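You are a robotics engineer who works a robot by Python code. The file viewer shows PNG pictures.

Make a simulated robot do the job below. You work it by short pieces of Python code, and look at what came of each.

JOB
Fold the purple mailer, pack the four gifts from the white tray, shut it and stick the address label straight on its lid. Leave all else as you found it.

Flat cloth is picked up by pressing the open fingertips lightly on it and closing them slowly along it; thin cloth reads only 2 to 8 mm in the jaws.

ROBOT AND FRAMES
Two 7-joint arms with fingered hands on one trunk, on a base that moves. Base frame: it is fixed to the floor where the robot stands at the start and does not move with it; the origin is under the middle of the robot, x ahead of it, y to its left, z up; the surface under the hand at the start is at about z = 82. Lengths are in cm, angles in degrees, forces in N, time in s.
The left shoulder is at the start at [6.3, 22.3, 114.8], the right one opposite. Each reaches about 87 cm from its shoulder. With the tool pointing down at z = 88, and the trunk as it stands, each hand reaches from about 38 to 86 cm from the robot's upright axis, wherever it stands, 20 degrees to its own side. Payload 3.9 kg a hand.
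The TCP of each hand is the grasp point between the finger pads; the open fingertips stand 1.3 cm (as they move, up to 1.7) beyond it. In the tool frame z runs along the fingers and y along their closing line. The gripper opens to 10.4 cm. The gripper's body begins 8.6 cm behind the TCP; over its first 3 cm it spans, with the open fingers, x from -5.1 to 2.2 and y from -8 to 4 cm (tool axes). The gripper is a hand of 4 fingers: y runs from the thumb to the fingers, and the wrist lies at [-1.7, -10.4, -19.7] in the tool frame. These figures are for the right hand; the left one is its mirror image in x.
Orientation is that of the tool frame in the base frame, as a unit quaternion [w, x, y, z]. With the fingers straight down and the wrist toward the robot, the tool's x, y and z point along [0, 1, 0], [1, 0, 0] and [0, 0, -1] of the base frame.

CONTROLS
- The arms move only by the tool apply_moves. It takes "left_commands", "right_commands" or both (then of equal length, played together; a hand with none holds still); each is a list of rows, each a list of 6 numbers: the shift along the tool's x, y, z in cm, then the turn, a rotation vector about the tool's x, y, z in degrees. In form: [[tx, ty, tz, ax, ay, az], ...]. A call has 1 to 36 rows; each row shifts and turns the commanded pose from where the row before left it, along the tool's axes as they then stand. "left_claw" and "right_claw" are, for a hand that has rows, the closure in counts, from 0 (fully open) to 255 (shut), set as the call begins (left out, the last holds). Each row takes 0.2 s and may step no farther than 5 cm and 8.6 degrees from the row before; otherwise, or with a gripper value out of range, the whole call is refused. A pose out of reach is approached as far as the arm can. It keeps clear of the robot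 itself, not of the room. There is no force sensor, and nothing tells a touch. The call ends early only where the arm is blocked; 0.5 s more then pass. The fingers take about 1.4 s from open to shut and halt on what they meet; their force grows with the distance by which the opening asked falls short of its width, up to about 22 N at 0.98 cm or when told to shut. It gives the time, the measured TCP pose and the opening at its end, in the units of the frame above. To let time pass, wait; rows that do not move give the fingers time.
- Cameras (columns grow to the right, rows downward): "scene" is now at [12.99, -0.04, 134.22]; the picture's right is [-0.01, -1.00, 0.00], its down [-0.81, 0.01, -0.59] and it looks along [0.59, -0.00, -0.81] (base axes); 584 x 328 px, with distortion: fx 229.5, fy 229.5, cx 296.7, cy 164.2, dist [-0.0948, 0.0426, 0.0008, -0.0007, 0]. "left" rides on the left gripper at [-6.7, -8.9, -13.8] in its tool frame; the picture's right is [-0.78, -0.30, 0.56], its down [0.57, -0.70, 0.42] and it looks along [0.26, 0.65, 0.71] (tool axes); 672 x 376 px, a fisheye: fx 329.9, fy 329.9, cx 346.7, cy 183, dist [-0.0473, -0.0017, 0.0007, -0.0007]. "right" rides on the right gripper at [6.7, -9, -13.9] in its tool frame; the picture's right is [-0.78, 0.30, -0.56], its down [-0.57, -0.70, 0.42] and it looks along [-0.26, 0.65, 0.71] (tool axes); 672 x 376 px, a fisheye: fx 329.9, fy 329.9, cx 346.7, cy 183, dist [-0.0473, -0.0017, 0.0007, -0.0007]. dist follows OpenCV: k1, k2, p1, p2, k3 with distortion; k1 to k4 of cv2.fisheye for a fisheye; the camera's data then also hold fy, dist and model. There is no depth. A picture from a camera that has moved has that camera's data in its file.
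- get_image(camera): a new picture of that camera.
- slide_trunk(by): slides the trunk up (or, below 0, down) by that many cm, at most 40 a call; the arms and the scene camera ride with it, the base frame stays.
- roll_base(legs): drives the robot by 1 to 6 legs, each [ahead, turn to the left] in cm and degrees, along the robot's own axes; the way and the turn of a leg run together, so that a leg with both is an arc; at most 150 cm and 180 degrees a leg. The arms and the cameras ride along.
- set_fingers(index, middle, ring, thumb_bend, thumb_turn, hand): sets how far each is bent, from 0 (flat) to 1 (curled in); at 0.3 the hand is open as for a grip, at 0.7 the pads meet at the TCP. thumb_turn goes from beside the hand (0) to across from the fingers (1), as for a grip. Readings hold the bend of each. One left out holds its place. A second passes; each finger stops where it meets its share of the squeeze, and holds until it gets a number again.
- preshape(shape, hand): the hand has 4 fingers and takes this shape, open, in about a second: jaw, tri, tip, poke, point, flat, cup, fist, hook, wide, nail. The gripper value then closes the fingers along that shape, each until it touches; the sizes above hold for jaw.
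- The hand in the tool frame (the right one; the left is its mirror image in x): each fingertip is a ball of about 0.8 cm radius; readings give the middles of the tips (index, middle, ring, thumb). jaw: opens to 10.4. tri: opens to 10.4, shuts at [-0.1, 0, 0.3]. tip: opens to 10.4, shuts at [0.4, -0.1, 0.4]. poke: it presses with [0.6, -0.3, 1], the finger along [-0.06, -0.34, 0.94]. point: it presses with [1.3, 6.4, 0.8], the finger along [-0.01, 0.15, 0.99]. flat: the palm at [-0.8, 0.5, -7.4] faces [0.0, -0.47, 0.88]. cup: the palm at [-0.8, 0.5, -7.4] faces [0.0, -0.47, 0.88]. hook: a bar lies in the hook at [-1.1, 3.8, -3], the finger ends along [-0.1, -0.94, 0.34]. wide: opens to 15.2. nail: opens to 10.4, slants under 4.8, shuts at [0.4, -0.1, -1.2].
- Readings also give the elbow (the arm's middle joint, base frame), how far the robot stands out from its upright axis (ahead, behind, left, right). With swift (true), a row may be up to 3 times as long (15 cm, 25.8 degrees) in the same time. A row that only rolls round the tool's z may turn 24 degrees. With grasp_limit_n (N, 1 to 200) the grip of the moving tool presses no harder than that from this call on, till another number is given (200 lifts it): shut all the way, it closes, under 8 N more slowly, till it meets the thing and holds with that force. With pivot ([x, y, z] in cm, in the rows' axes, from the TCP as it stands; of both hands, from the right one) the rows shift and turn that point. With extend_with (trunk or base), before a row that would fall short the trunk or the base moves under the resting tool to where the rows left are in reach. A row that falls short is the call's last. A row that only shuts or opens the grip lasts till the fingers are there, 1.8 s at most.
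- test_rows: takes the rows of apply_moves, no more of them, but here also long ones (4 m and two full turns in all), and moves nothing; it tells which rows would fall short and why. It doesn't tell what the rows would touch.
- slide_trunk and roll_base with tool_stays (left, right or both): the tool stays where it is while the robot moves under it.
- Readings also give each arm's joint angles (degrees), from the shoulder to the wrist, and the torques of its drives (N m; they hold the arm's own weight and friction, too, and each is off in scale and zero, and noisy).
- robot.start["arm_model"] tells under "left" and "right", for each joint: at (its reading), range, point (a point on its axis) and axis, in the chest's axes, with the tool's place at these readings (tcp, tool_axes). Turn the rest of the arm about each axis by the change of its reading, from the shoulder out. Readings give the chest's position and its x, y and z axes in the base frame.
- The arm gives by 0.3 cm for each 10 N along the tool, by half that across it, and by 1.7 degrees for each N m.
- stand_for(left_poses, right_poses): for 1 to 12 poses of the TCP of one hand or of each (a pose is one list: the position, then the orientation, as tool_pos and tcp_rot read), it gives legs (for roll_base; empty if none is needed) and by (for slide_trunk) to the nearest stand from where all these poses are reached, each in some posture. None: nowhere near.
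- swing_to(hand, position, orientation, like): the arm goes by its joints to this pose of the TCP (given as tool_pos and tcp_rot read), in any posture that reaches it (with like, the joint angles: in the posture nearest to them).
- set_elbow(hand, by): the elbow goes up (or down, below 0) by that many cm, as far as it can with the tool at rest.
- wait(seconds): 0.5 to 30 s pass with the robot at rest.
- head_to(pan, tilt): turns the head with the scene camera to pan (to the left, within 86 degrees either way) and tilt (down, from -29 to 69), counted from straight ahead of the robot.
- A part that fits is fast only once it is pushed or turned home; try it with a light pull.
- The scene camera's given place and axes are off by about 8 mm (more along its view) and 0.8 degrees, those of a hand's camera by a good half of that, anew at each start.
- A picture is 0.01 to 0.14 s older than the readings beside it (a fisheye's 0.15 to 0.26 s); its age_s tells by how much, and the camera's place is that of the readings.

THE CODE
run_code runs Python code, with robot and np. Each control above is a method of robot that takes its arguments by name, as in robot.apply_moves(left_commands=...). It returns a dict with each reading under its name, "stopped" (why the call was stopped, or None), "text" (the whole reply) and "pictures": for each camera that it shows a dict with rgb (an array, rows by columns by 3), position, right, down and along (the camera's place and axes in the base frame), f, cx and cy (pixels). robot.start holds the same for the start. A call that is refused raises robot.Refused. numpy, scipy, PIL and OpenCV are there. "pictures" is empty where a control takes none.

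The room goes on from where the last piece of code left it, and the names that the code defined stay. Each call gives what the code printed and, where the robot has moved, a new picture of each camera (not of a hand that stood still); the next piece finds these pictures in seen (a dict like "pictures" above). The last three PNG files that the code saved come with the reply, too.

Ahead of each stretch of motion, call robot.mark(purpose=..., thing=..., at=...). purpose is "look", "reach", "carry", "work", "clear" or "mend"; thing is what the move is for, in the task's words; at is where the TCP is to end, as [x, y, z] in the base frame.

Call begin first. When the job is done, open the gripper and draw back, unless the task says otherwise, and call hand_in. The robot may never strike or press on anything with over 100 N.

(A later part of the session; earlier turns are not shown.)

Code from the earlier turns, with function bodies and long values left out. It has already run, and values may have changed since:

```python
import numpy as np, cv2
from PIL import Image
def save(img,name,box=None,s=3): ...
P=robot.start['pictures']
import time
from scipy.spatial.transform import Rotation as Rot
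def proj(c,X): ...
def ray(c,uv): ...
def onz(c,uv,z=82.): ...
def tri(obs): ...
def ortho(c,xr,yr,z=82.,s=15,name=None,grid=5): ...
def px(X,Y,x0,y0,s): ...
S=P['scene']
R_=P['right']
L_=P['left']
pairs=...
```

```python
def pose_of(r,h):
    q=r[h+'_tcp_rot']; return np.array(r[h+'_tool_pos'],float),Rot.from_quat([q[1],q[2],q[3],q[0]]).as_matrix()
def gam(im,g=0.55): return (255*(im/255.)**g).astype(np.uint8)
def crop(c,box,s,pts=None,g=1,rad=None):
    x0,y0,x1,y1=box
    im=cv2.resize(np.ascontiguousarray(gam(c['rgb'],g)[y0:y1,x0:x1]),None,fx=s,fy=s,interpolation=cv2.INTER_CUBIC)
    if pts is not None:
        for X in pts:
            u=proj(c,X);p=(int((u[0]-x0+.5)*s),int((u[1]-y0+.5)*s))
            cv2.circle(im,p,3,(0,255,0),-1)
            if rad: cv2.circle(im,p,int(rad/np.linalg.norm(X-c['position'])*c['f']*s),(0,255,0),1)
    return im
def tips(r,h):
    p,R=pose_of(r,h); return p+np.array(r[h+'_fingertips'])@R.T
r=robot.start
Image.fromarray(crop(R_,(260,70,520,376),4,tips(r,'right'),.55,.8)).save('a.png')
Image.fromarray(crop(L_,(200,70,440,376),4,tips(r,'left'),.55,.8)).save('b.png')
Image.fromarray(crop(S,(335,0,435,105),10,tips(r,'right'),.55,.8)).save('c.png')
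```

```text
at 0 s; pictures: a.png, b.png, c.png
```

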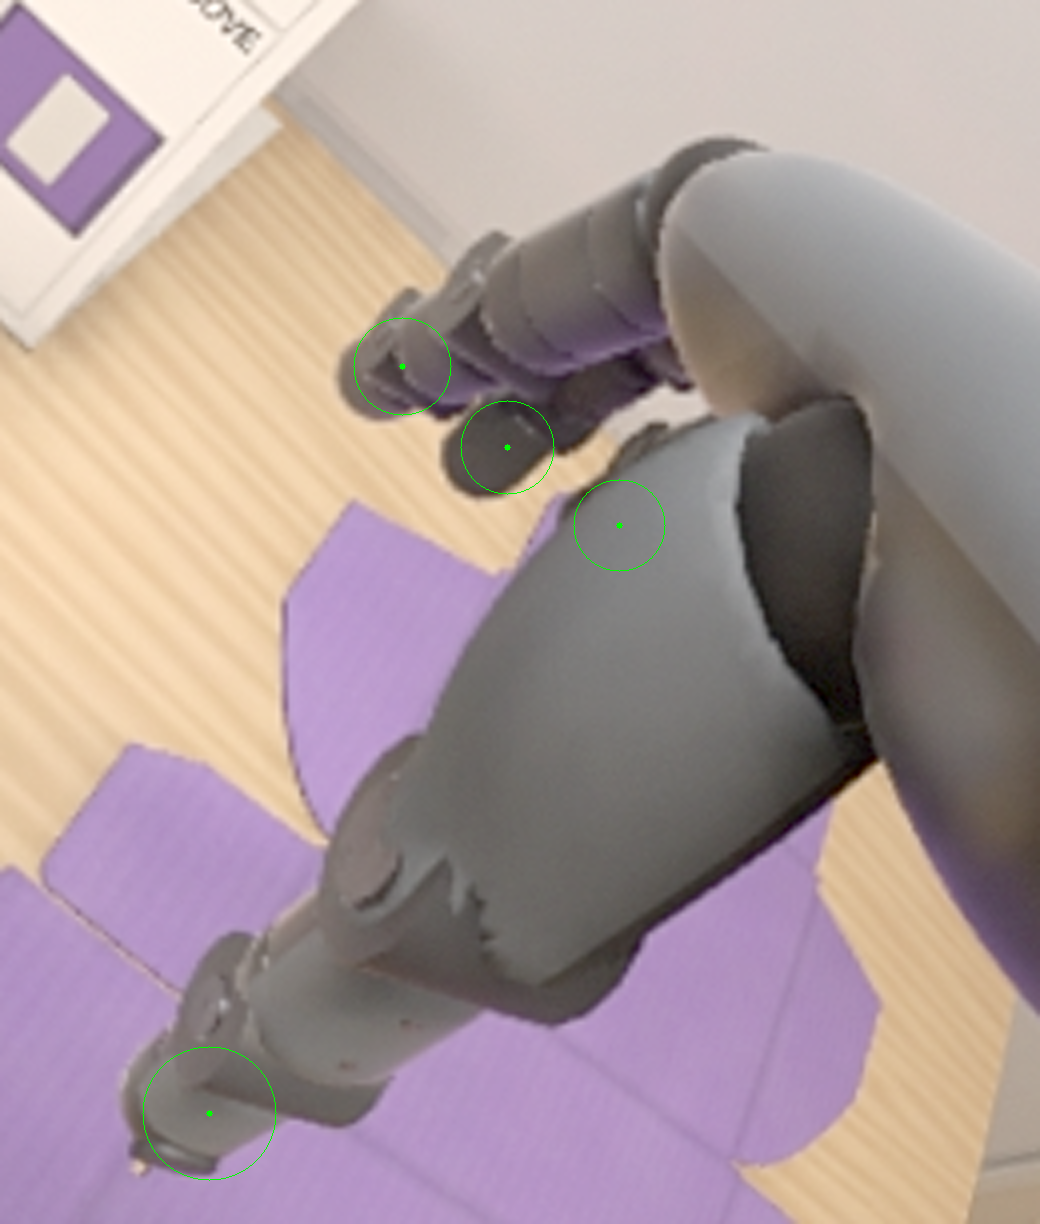

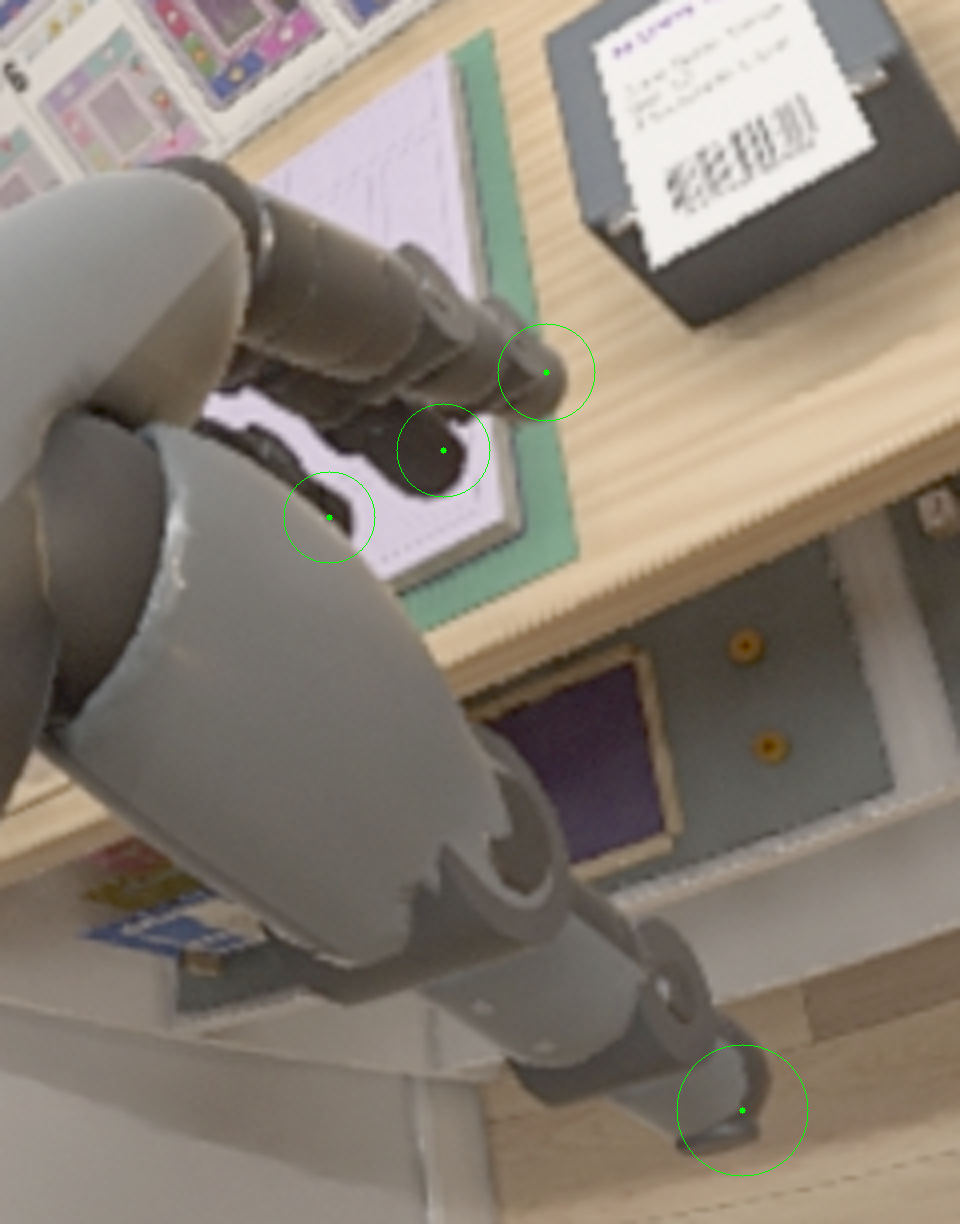

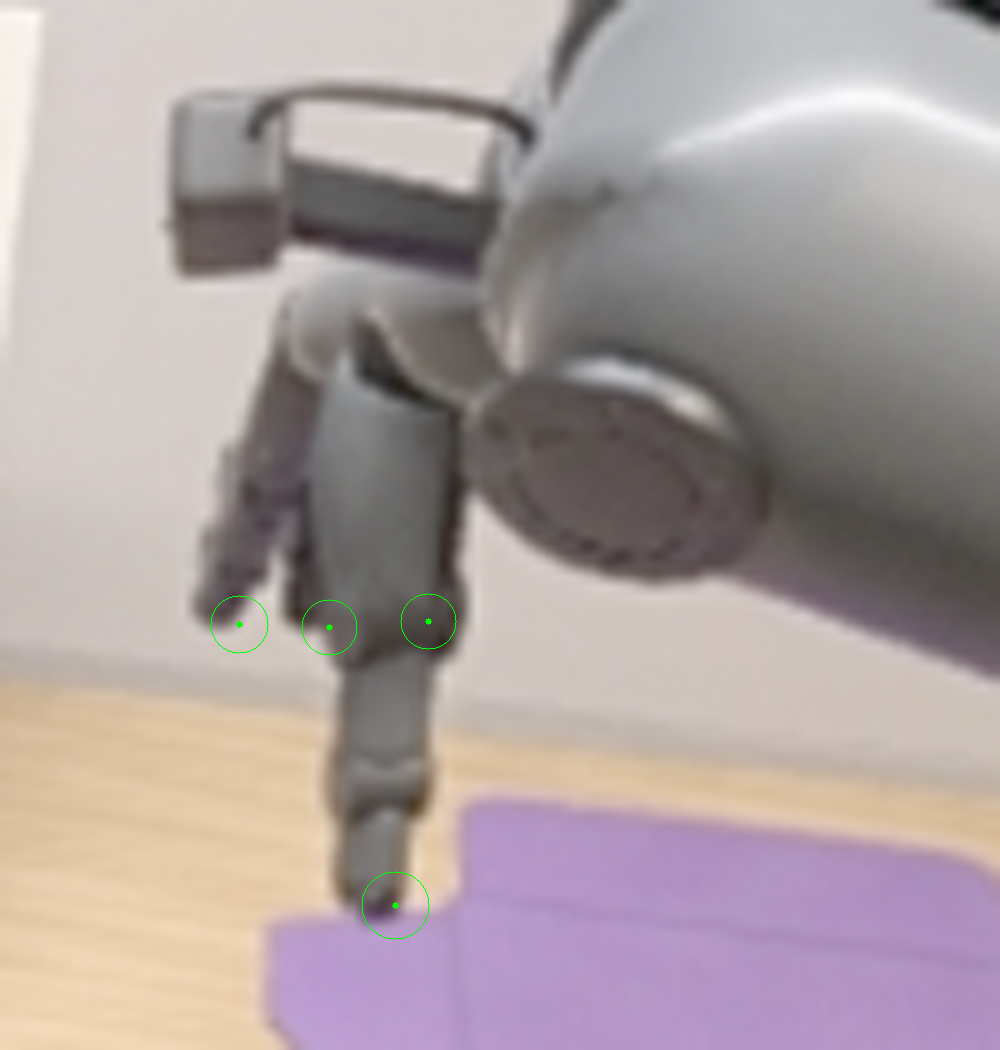

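```python
LOG=[('start',robot.start['pictures'],robot.start)]
robot.mark(purpose="look",thing="floor to the right, before driving to the purple mailer",at=[60.5,-17.1,104.7])
r=robot.head_to(pan=-70,tilt=48)
print(r['text']); print(r['pictures'].keys())
```

```text
clock: 1.8
left_tool_pos: [38.62, 60.25, 101.82]
left_tcp_rot: [0.0, 0.707, 0.708, -0.001]
left_gripper_width: 10.36
left_shape: jaw
left_bend: [0.3, 0.3, 0.3, 0.3, 0.98]
left_fingertips: [[-1.14, 5.93, 0.35], [1.13, 6.03, 0.41], [3.47, 6.06, 0.03], [0.06, -5.98, 0.12]]
left_joint angles: [-18.6, 59.3, 51.6, 110.6, 75.4, -90.0, -8.0]
left_joint torques: [4.45, 14.94, 7.82, 2.83, -0.55, 0.59, 0.07]
left_elbow: [1.8, 48.07, 102.46]
right_tool_pos: [60.54, -17.14, 104.67]
right_tcp_rot: [0.0, 0.707, 0.707, 0.0]
right_gripper_width: 10.38
right_shape: jaw
right_bend: [0.3, 0.3, 0.3, 0.3, 0.98]
right_fingertips: [[1.26, 5.93, 0.31], [-1.07, 6.04, 0.41], [-3.51, 5.96, 0.15], [0.06, -6.04, 0.06]]
right_joint angles: [65.2, 69.9, -51.5, 118.5, 61.1, -80.2, 62.8]
right_joint torques: [15.61, 7.03, 11.83, -0.66, -1.16, 0.51, 0.14]
right_elbow: [27.2, -44.55, 116.07]
trunk travel left (down, up): [-60.0, 34.0]
robot x, y, heading: [0.12, 0.04, -0.0]
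stands out: [68.2, 23.5, 65.7, 51.3]
chest position: [-0.02, -0.16, 114.67]
chest axes: [[1.0, 0.0, -0.0001], [0.0, 1.0, -0.0001], [0.0001, 0.0001, 1.0]]
head pan, tilt: [-70.0, 48.1]
dict_keys([])
at 2 s; pictures: scene
```

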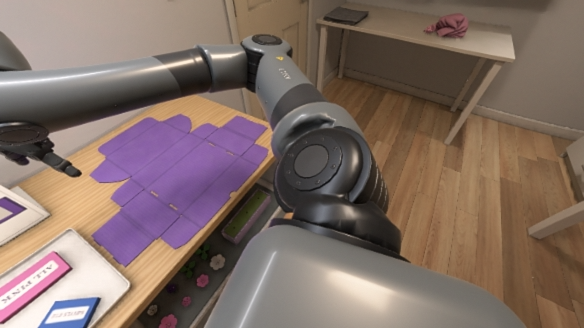

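```python
S2=seen['scene']; LOG.append(('head70',dict(seen),r))
print({a:b for a,b in S2.items() if a!='rgb'})
for n,uv,z in [('leg',(447,143),0),('leg2',(532,233),0),('corner',(515,60),75),('c2',(318,20),75),('c3',(570,150),75)]: print(n,onz(S2,uv,z))
ortho(S2,(25,100),(-75,15),82,14,'a.png')
save(S2['rgb'],'b.png',(80,100,290,280),7)
```

```text
{'position': array([  7.96,  -8.04, 135.03]), 'right': array([-9.395e-01, -3.424e-01,  1.000e-04]), 'down': array([-0.2549,  0.699 , -0.6681]), 'along': array([ 0.2287, -0.6278, -0.744 ]), 'f': 229.5, 'cx': 296.7, 'cy': 164.2, 'fy': 229.5, 'dist': array([-0.0948,  0.0426,  0.0008, -0.0007,  0.    ]), 'model': 'radial', 'age_s': 0.055}
leg [ -68.64582325 -192.39528523    0.        ]
leg2 [-115.01371523 -118.12521731    0.        ]
corner [ -76.49394131 -193.99757863   75.        ]
c2 [  67.01152836 -224.75484543   75.        ]
c3 [ -71.66970762 -102.57080429   75.        ]
at 2 s; pictures: a.png, b.png
```

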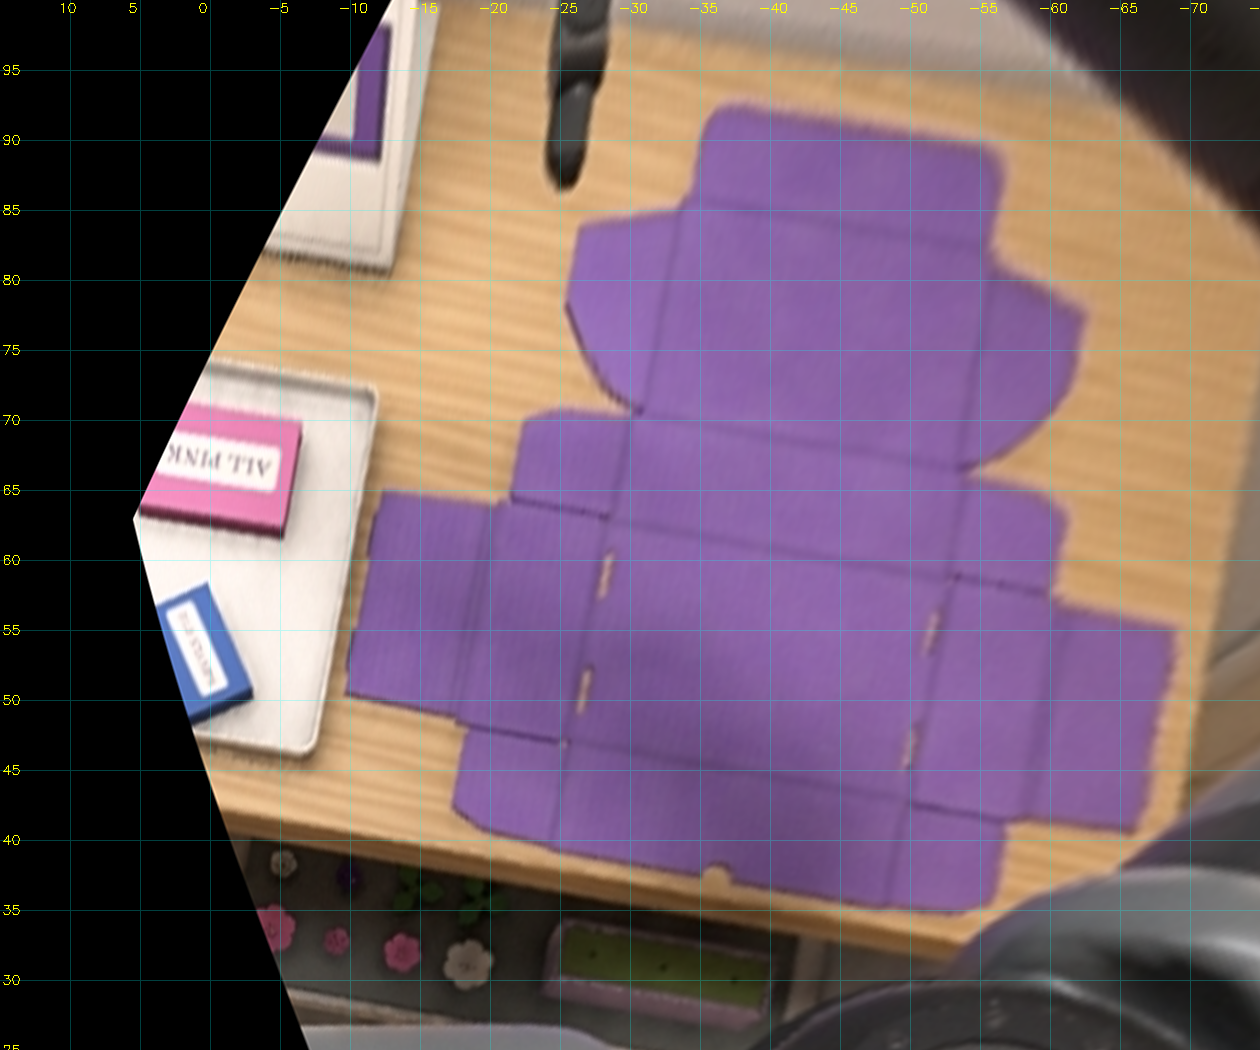

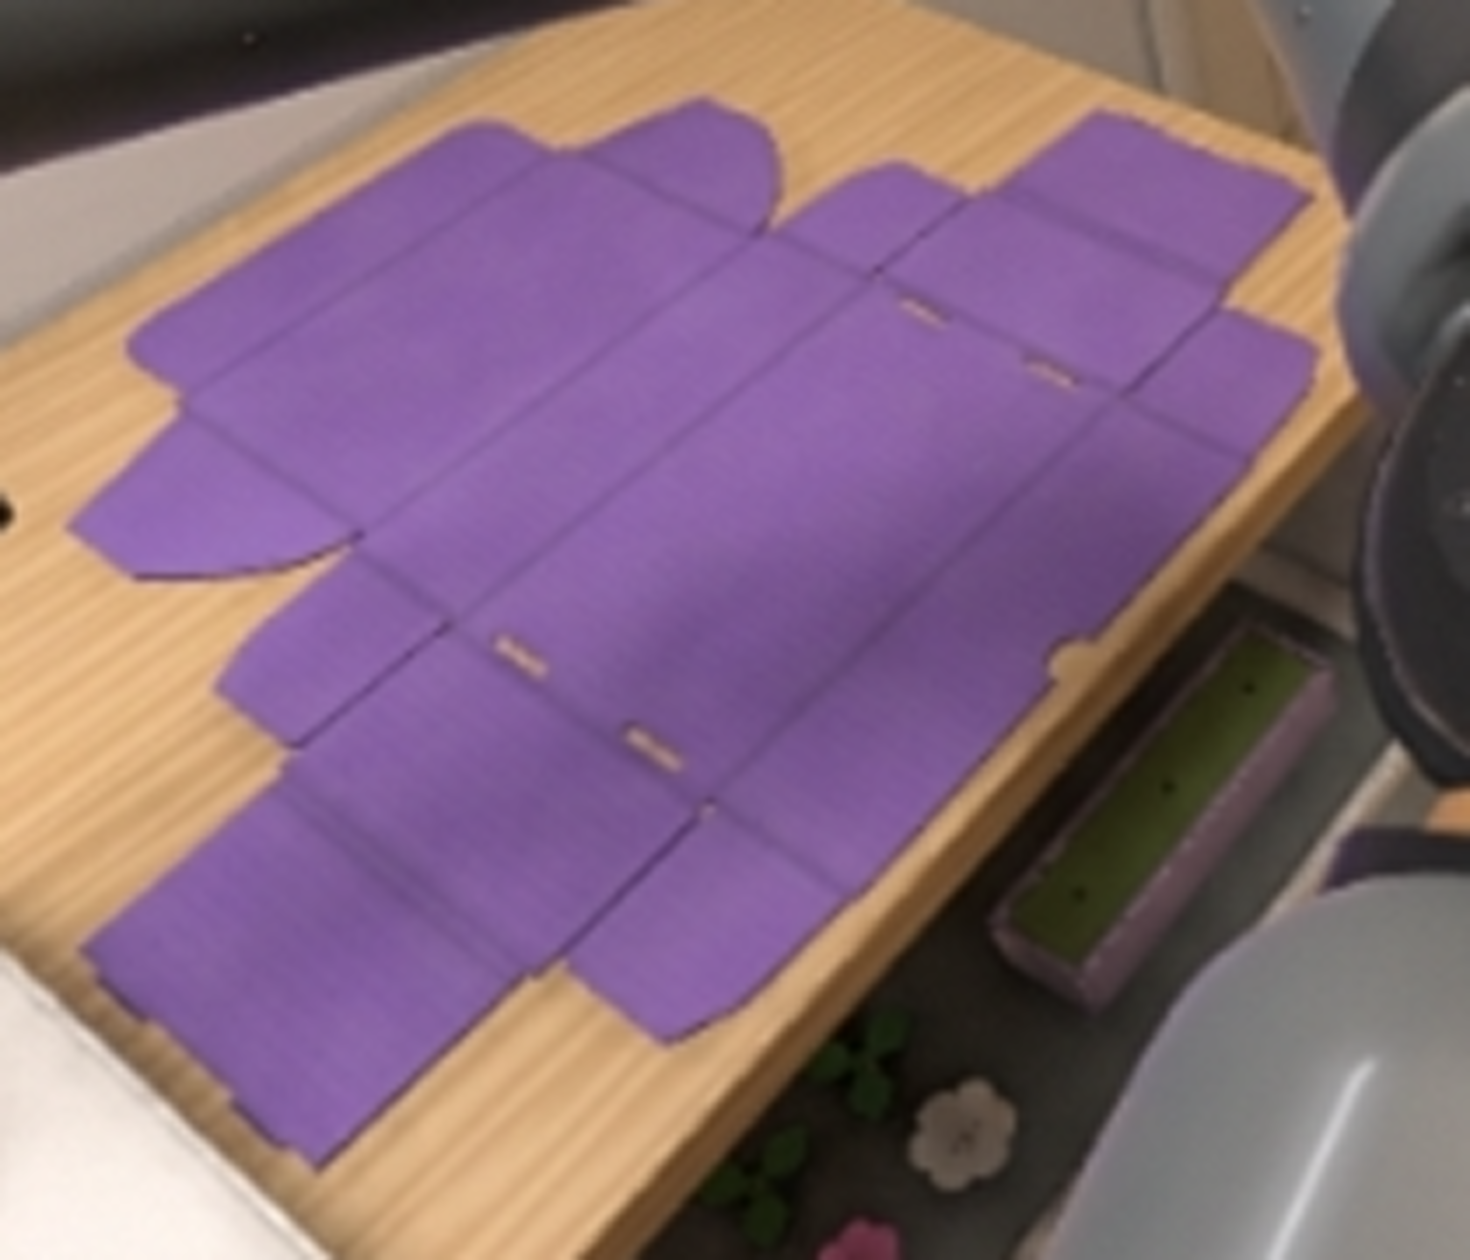

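```python
robot.mark(purpose="reach",thing="purple mailer",at=[54.6,-54.8,104.7])
r=robot.roll_base(legs=[[0,-95],[27.5,0],[0,85]])
print(r['text'])
r=robot.head_to(pan=0,tilt=54)
print(r['robot x, y, heading'],r['head pan, tilt'])
```

```text
clock: 11.2
left_tool_pos: [44.28, 27.7, 101.79]
left_tcp_rot: [0.0, 0.749, 0.662, 0.0]
left_gripper_width: 10.37
left_shape: jaw
left_bend: [0.3, 0.3, 0.3, 0.3, 0.98]
left_fingertips: [[-1.14, 5.93, 0.35], [1.13, 6.03, 0.41], [3.47, 6.06, 0.03], [0.06, -5.98, 0.12]]
left_joint angles: [-18.5, 59.3, 51.6, 110.7, 75.4, -90.1, -7.9]
left_joint torques: [4.97, 15.49, 7.5, 2.63, -0.59, 0.6, 0.11]
left_elbow: [6.23, 20.28, 102.56]
right_tool_pos: [56.41, -51.88, 104.57]
right_tcp_rot: [0.001, 0.75, 0.661, 0.0]
right_gripper_width: 10.38
right_shape: jaw
right_bend: [0.3, 0.3, 0.3, 0.3, 0.98]
right_fingertips: [[1.26, 5.93, 0.31], [-1.07, 6.04, 0.41], [-3.46, 6.02, -0.05], [0.06, -6.04, 0.06]]
right_joint angles: [65.2, 69.9, -51.4, 118.4, 61.1, -80.3, 62.7]
right_joint torques: [14.82, 7.28, 12.09, -0.44, -1.08, 0.62, 0.06]
right_elbow: [19.95, -74.93, 115.93]
trunk travel left (down, up): [-60.0, 34.0]
robot x, y, heading: [-1.31, -27.15, -7.3]
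stands out: [68.2, 24.4, 65.7, 51.3]
chest position: [-1.51, -27.25, 114.68]
chest axes: [[0.9923, -0.1237, 0.0], [0.1237, 0.9923, -0.0004], [0.0001, 0.0004, 1.0]]
head pan, tilt: [-70.0, 48.1]
[-1.31, -27.15, -7.3] [0.1, 54.0]
at 13 s; pictures: scene, right, left
```

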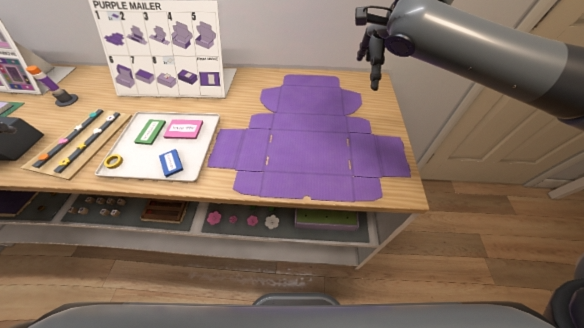

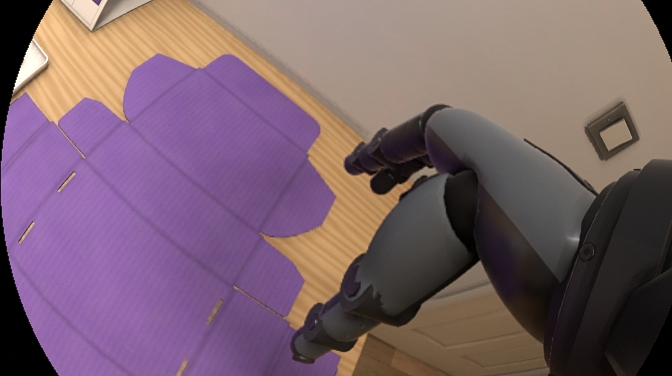

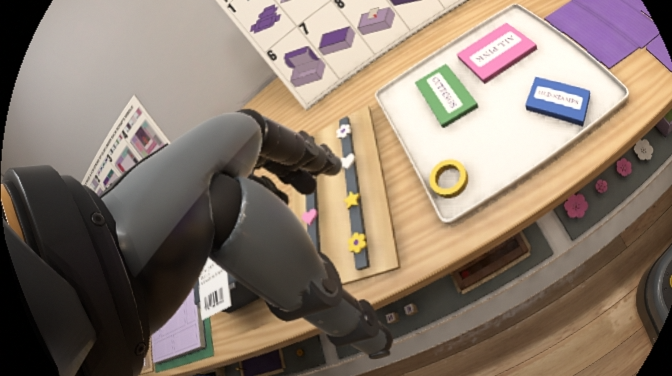

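```python
LOG.append(('drove',dict(seen),r))
V={'S0':S,'R0':R_,'L0':L_,'S1':S2,'S2':seen['scene'],'R2':seen['right'],'L2':seen['left']}
ortho(V['S2'],(25,100),(-75,25),82,14,'a.png')
ortho(V['R2'],(25,100),(-75,25),82,14,'b.png')
ortho(V['L2'],(25,100),(-40,60),82,14,'c.png')
```

```text
at 13 s; pictures: a.png, b.png, c.png
```

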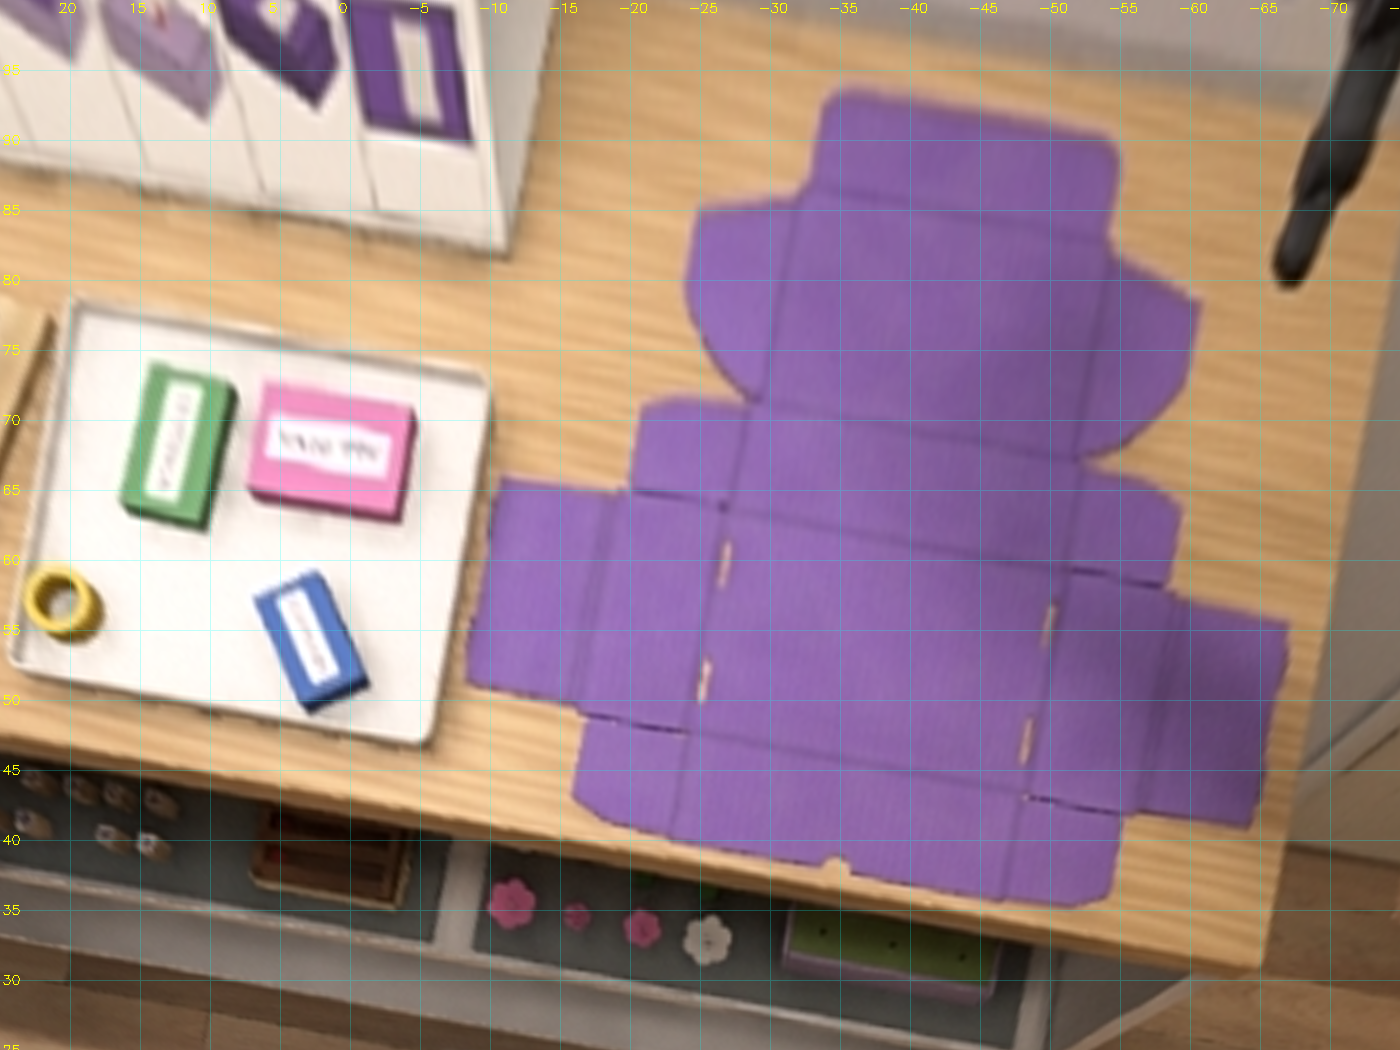

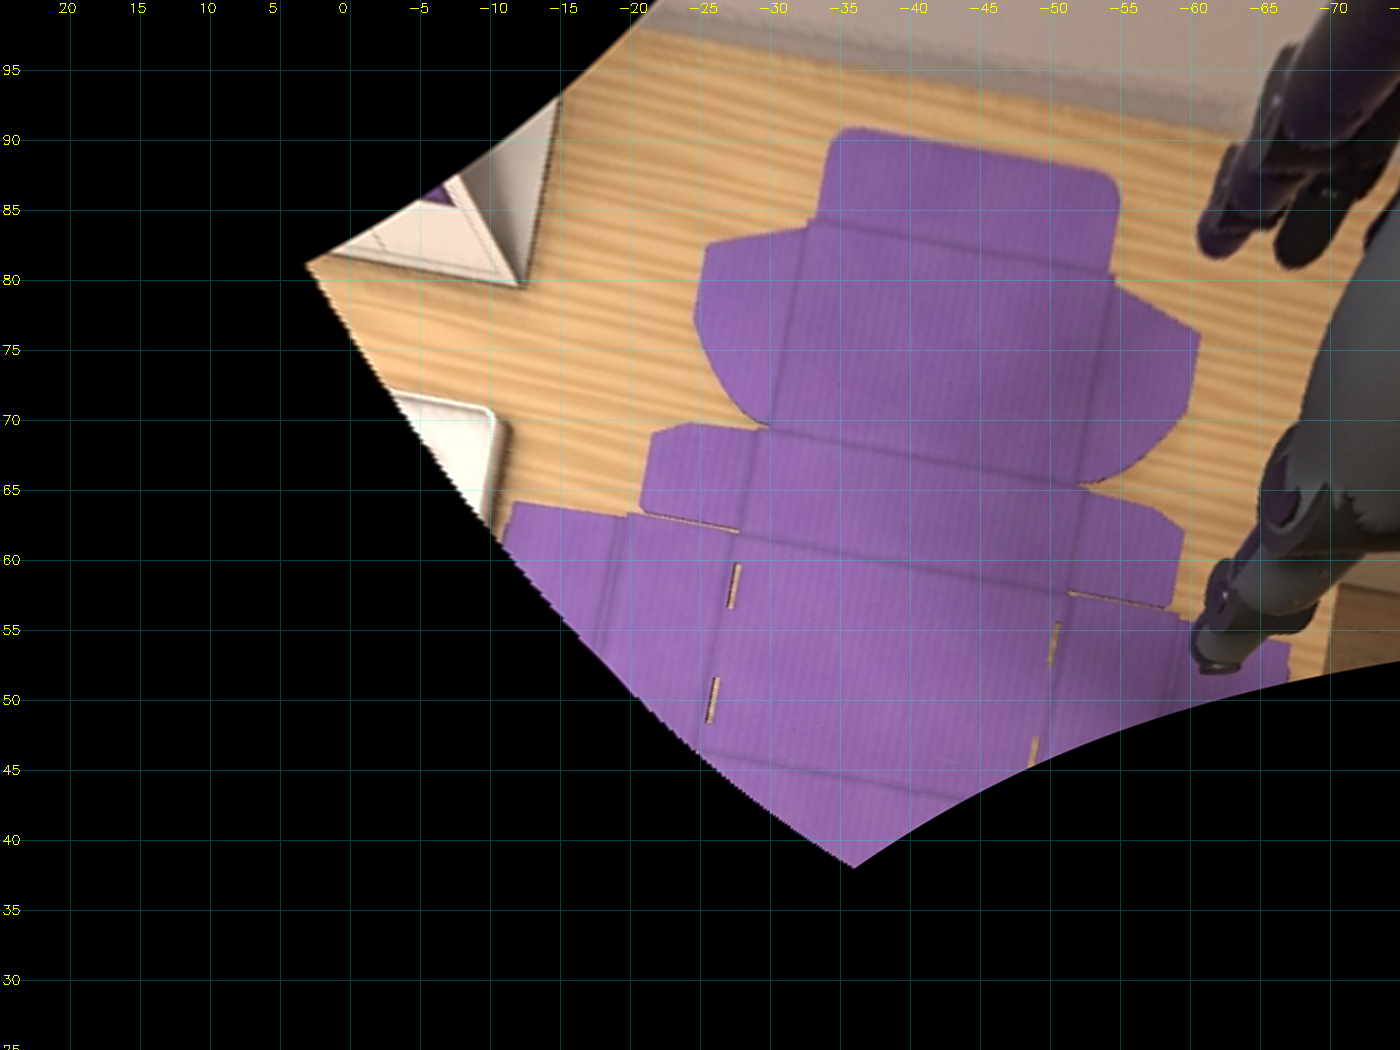

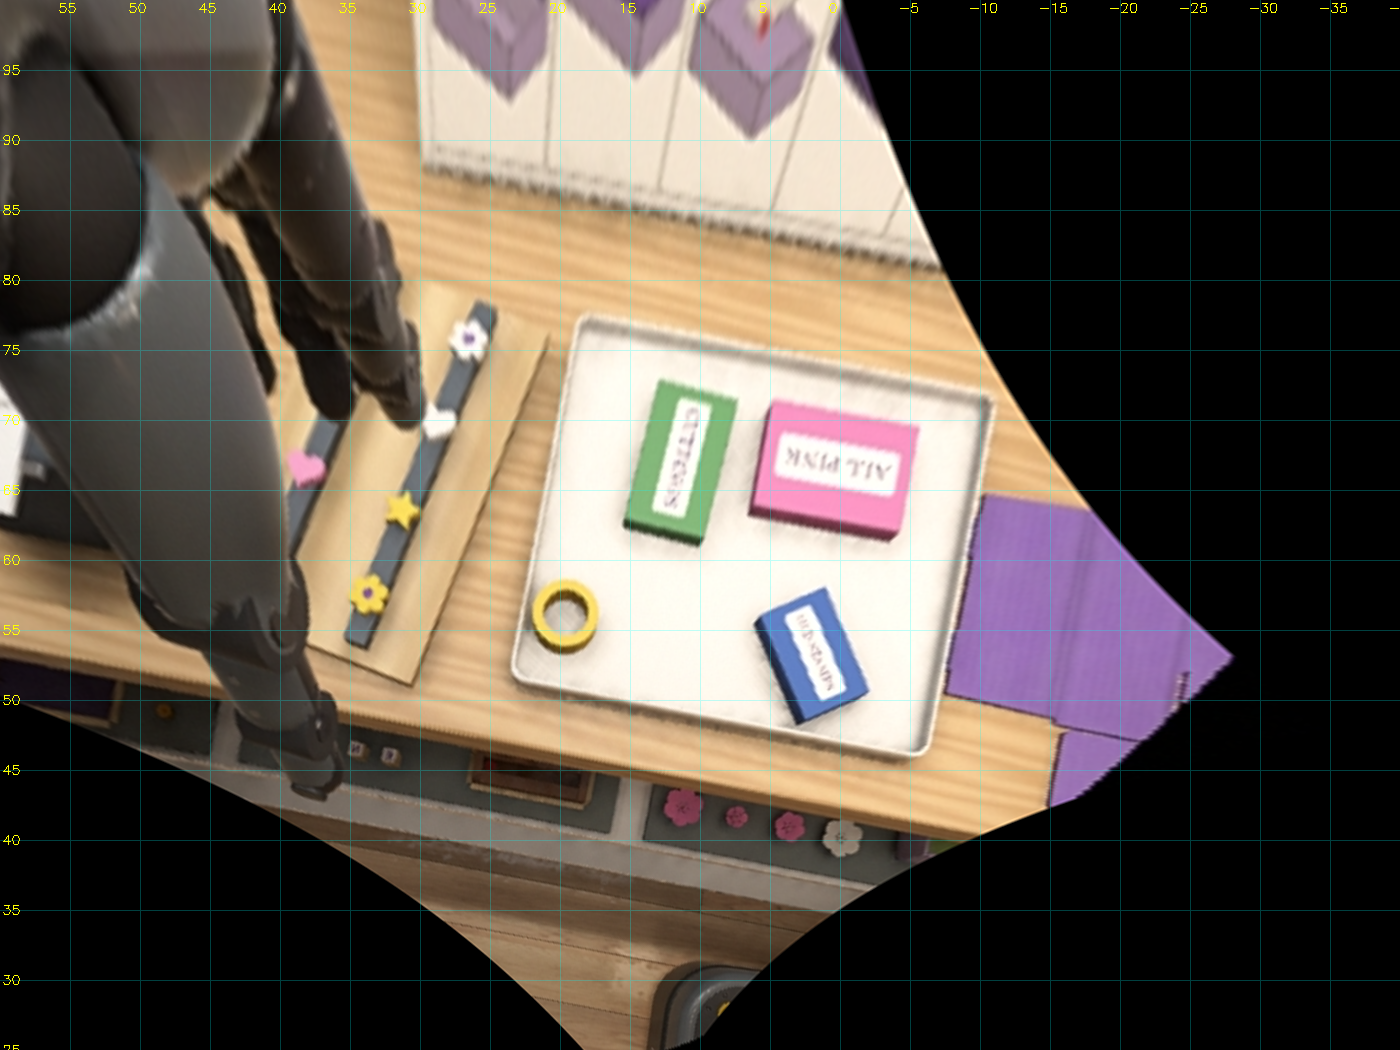

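```python
from scipy.optimize import least_squares
CAL={'S':np.zeros(6),'R':np.zeros(6),'L':np.zeros(6)}
def fix(c,e):
    M=np.stack([c['right'],c['down'],c['along']],1)
    U,_,Vt=np.linalg.svd(M);M=U@Vt
    d=dict(c); d['position']=c['position']+M@e[:3]
    M=M@Rot.from_rotvec(np.radians(e[3:])).as_matrix()
    d['right'],d['down'],d['along']=M.T
    return d
def patch(c,X,half,s=10):
    g=np.arange(-int(half*s),int(half*s)+1)/s
    A,B=np.meshgrid(g,g,indexing='ij')
    Pn=np.stack([X[0]+A,X[1]+B,np.full_like(A,X[2])],-1)
    uv=proj(c,Pn).astype(np.float32)
    h,w=c['rgb'].shape[:2]
    ok=(uv[...,0]>1)&(uv[...,0]<w-2)&(uv[...,1]>1)&(uv[...,1]<h-2)&((Pn-c['position'])@c['along']>0)
    im=cv2.remap(c['rgb'],uv[...,0],uv[...,1],cv2.INTER_CUBIC).astype(np.float32)
    res=np.linalg.norm(proj(c,X+[.5,0,0])-proj(c,X-[.5,0,0]))*np.linalg.norm(proj(c,X+[0,.5,0])-proj(c,X-[0,.5,0]))
    return im,ok,res**.5
def match(cr,c,X,half=2.0,srch=2.5,s=10):
    t,ok,_=patch(cr,X,half,s); im,ok2,_=patch(c,X,half+srch,s)
    t=cv2.GaussianBlur(t,(0,0),1.5);im=cv2.GaussianBlur(im,(0,0),1.0)
    m=cv2.matchTemplate(im[...,1],t[...,1],cv2.TM_CCOEFF_NORMED)
    i,j=np.unravel_index(m.argmax(),m.shape)
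    if i in(0,m.shape[0]-1) or j in(0,m.shape[1]-1): return None,0
    n=t.shape[0]
    if not ok2[i:i+n,j:j+n].all(): return None,0
    di=.5*(m[i-1,j]-m[i+1,j])/(m[i-1,j]-2*m[i,j]+m[i+1,j]);dj=.5*(m[i,j-1]-m[i,j+1])/(m[i,j-1]-2*m[i,j]+m[i,j+1])
    c0=(m.shape[0]-1)/2
    return proj(c,X+np.array([(i+di-c0)/s,(j+dj-c0)/s,0])),m[i,j]
# features: (reference view, approx xyz in that view, on-blank flag)
F=[('R2',[82.6,-25.4,82.2],1),('R2',[76.2,-60.6,82.2],1),('R2',[90.6,-34.8,82.2],1),('R2',[87.2,-54.4,82.2],1),('R2',[69.2,-21.7,82.2],1),('R2',[62.2,-59.4,82.2],1),
('R2',[58.2,-27.3,82.2],1),('R2',[50,-25.9,82.2],1),('R2',[54,-50.3,82.2],1),('R0',[64.3,-11,82.2],1),('R2',[84,-33,82.2],1),('R2',[80.5,-54.4,82.2],1),('R2',[63.5,-20.4,82.2],1),
('L2',[50.3,-7.6,82.2],1),('L2',[48.2,-15.6,82.2],1),('S2',[38.3,-34.6,82.2],1),('S2',[41,-64.2,82.2],1),('S2',[55.6,-67,82.2],1),('S2',[43,-16,82.2],1),('S2',[46.8,-48.3,82.2],1),
('L2',[51,30.6,82.3],0),('L2',[56.5,33.3,83.3],0),('L2',[62.5,31,83.3],0),('L2',[74.5,26.3,83.3],0),('L2',[65.5,37.8,83.3],0),('L2',[50.5,23,83],0),('L2',[45.5,-5,83],0),('R0',[69.8,-10.2,83],0),('R0',[75.2,18.3,83],0),
('R0',[69,4.6,83.8],0),('R0',[67.5,-5.3,83.8],0),('R0',[70.5,12.3,83.8],0),('R0',[69.2,6.8,83.8],0),('R0',[56.5,0.9,83.8],0),('R0',[54.5,5.3,83.8],0),('L2',[55,19.6,83.5],0),('L0',[60,41.3,83.3],0)]
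PX=np.array([f[1] for f in F],float)
REF=[proj(V[f[0]],np.array(f[1])) for f in F]
def collect(srch,thr):
    obs=[]
    C={k:fix(v,CAL[k[0]]) for k,v in V.items()}
    for i,f in enumerate(F):
        Xr=onz(C[f[0]],REF[i],PX[i,2]); obs.append((i,f[0],REF[i]))
        for k in V:
            if k==f[0]: continue
            uv,sc=match(C[f[0]],C[k],Xr,2.0,srch)
            if sc>thr: obs.append((i,k,uv))
    return obs
def ba(obs,extra=[]):
    global PX,ZB
    def res(p):
        e={'S':p[:6],'R':p[6:12],'L':p[12:18]};X=p[19:].reshape(-1,3)
        C={k:fix(v,e[k[0]]) for k,v in V.items()}
        o=[(proj(C[k],X[i])-uv)/.4 for i,k,uv in obs]
        o+=[(proj(C[k],Xe)-uv)/sg for k,Xe,uv,sg in extra]
        o+=[p[:6]/[.5,.5,.8,.5,.5,.5],p[6:12]/[.28,.28,.4,.28,.28,.28],p[12:18]/[.28,.28,.4,.28,.28,.28],[(p[18]-82.2)/.6]]
        o+=[[(X[i,2]-p[18])/.02] if f[2] else [(X[i,2]-f[1][2])/1.0] for i,f in enumerate(F)]
        return np.concatenate(o)
    s=least_squares(res,np.r_[CAL['S'],CAL['R'],CAL['L'],82.2,PX.ravel()],loss='soft_l1',f_scale=1.5,max_nfev=40)
    p=s.x;CAL.update(S=p[:6],R=p[6:12],L=p[12:18]);PX=p[19:].reshape(-1,3);ZB=p[18]
    rr=s.fun[:2*len(obs)].reshape(-1,2)*.4
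    sd=np.sqrt(np.diag(np.linalg.pinv(s.jac.T@s.jac)))
    print(len(obs),'med',np.median(np.linalg.norm(rr,axis=1)),'z',ZB,sd[18],{k:np.round(v,2) for k,v in CAL.items()},np.round(sd[:18],2))
    return rr
t0=time.time()
obs=collect(3,.9);rr=ba(obs)
obs=collect(1,.9);rr=ba(obs)
for k in V: 
    m=[j for j,o in enumerate(obs) if o[1]==k];print(k,len(m),np.round(rr[m].mean(0),2),np.round(np.median(abs(rr[m]),0),2))
print(np.round(PX,2),time.time()-t0)
```

```text
108 med 0.19064997177820794 z 81.85391861248402 0.2173652656378782 {'S': array([ 0.28,  0.69, -0.78, -0.5 , -0.04,  0.05]), 'R': array([ 0.21, -0.15, -0.61,  0.02, -0.09,  0.03]), 'L': array([ 0.07,  0.15, -1.01, -0.2 ,  0.38, -0.16])} [0.1  0.19 0.17 0.1  0.07 0.06 0.15 0.15 0.17 0.15 0.12 0.07 0.21 0.19
 0.24 0.23 0.24 0.15]
108 med 0.18515127127287778 z 81.8588638589561 0.21721786395032155 {'S': array([ 0.28,  0.69, -0.79, -0.5 , -0.04,  0.05]), 'R': array([ 0.22, -0.14, -0.63,  0.02, -0.08,  0.04]), 'L': array([ 0.08,  0.16, -1.04, -0.19,  0.34, -0.17])} [0.1  0.19 0.17 0.1  0.07 0.06 0.15 0.15 0.17 0.15 0.12 0.07 0.21 0.19
 0.23 0.23 0.23 0.15]
S0 24 [-0.12  0.02] [0.18 0.08]
R0 16 [0.04 0.04] [0.1  0.14]
L0 1 [ 0. -0.] [0. 0.]
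S1 17 [-0.01  0.03] [0.11 0.09]
S2 23 [ 0.17 -0.  ] [0.19 0.07]
R2 12 [-0.07 -0.04] [0.07 0.07]
L2 15 [ 0.03 -0.01] [0.04 0.09]
[[ 83.32 -24.68  81.86]
 [ 76.7  -60.82  81.86]
 [ 91.49 -34.37  81.86]
 [ 88.   -54.46  81.86]
 [ 69.53 -20.89  81.86]
 [ 62.35 -59.58  81.86]
 [ 58.23 -26.66  81.86]
 [ 49.81 -25.23  81.86]
 [ 53.92 -50.27  81.86]
 [ 64.4  -10.89  81.86]
 [ 84.7  -32.48  81.86]
 [ 81.08 -54.48  81.86]
 [ 63.71 -19.57  81.86]
 [ 49.83  -8.72  81.86]
 [ 47.65 -17.13  81.86]
 [ 36.99 -34.67  81.86]
 [ 39.62 -64.41  81.86]
 [ 54.25 -67.24  81.86]
 [ 41.7  -16.    81.86]
 [ 45.46 -48.44  81.86]
 [ 50.21  30.47  82.27]
 [ 55.64  33.15  83.46]
 [ 61.55  30.79  83.6 ]
 [ 73.93  26.11  83.3 ]
 [ 64.81  37.73  83.3 ]
 [ 49.68  22.75  83.07]
 [ 44.74  -5.85  83.  ]
 [ 69.87 -10.06  83.  ]
 [ 75.38  18.98  83.  ]
 [ 69.48   5.31  83.08]
 [ 67.97  -4.94  82.98]
 [ 70.78  13.08  83.35]
 [ 69.7    7.66  82.98]
 [ 56.4    1.52  83.26]
 [ 54.38   6.14  82.85]
 [ 54.31  19.3   83.5 ]
 [ 59.53  40.72  83.3 ]] 21.412172079086304
at 13 s; pictures: none, as the robot has not moved
```

```python
def Rz(a): return Rot.from_euler('z',a,degrees=True).as_matrix()
def Rx(a): return Rot.from_euler('x',a,degrees=True).as_matrix()
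def Ry(a): return Rot.from_euler('y',a,degrees=True).as_matrix()
def cam(name,src=None):
    c=(src or seen)[name]; return fix(c,CAL[{'scene':'S','right':'R','left':'L'}[name]])
# working frame W: origin at the blank's base centre (as found), on the table
WO=np.array([51.85,-37.65,81.7]); WA=-10.2; WR=Rz(WA)
def toB(X): return np.asarray(X,float)@WR.T+WO
def toW(X): return (np.asarray(X,float)-WO)@WR
def camW(c):
    d=dict(c);d['position']=toW(c['position'])
    for k in('right','down','along'): d[k]=c[k]@WR
    return d
def cw(name,src=None): return camW(cam(name,src))
print(np.round(toW(PX[:20]),2))
ortho(cw('right'),(-12,43),(-32,32),0.16,22,'a.png',grid=2)
ortho(cw('scene'),(-20,35),(-33,33),0.16,22,'b.png',grid=2)
```

```text
[[ 28.68  18.33   0.16]
 [ 28.56 -18.4    0.16]
 [ 38.43  10.25   0.16]
 [ 38.55 -10.15   0.16]
 [ 14.44  19.63   0.16]
 [ 14.22 -19.72   0.16]
 [  4.34  11.94   0.16]
 [ -4.21  11.87   0.16]
 [  4.27 -12.05   0.16]
 [  7.61  28.56   0.16]
 [ 31.42  10.9    0.16]
 [ 31.75 -11.39   0.16]
 [  8.47  19.89   0.16]
 [ -7.11  28.12   0.16]
 [ -7.77  19.45   0.16]
 [-15.15   0.3    0.16]
 [ -7.3  -28.5    0.16]
 [  7.6  -28.7    0.16]
 [-13.82  19.51   0.16]
 [ -4.38 -11.75   0.16]]
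at 13 s; pictures: a.png, b.png
```

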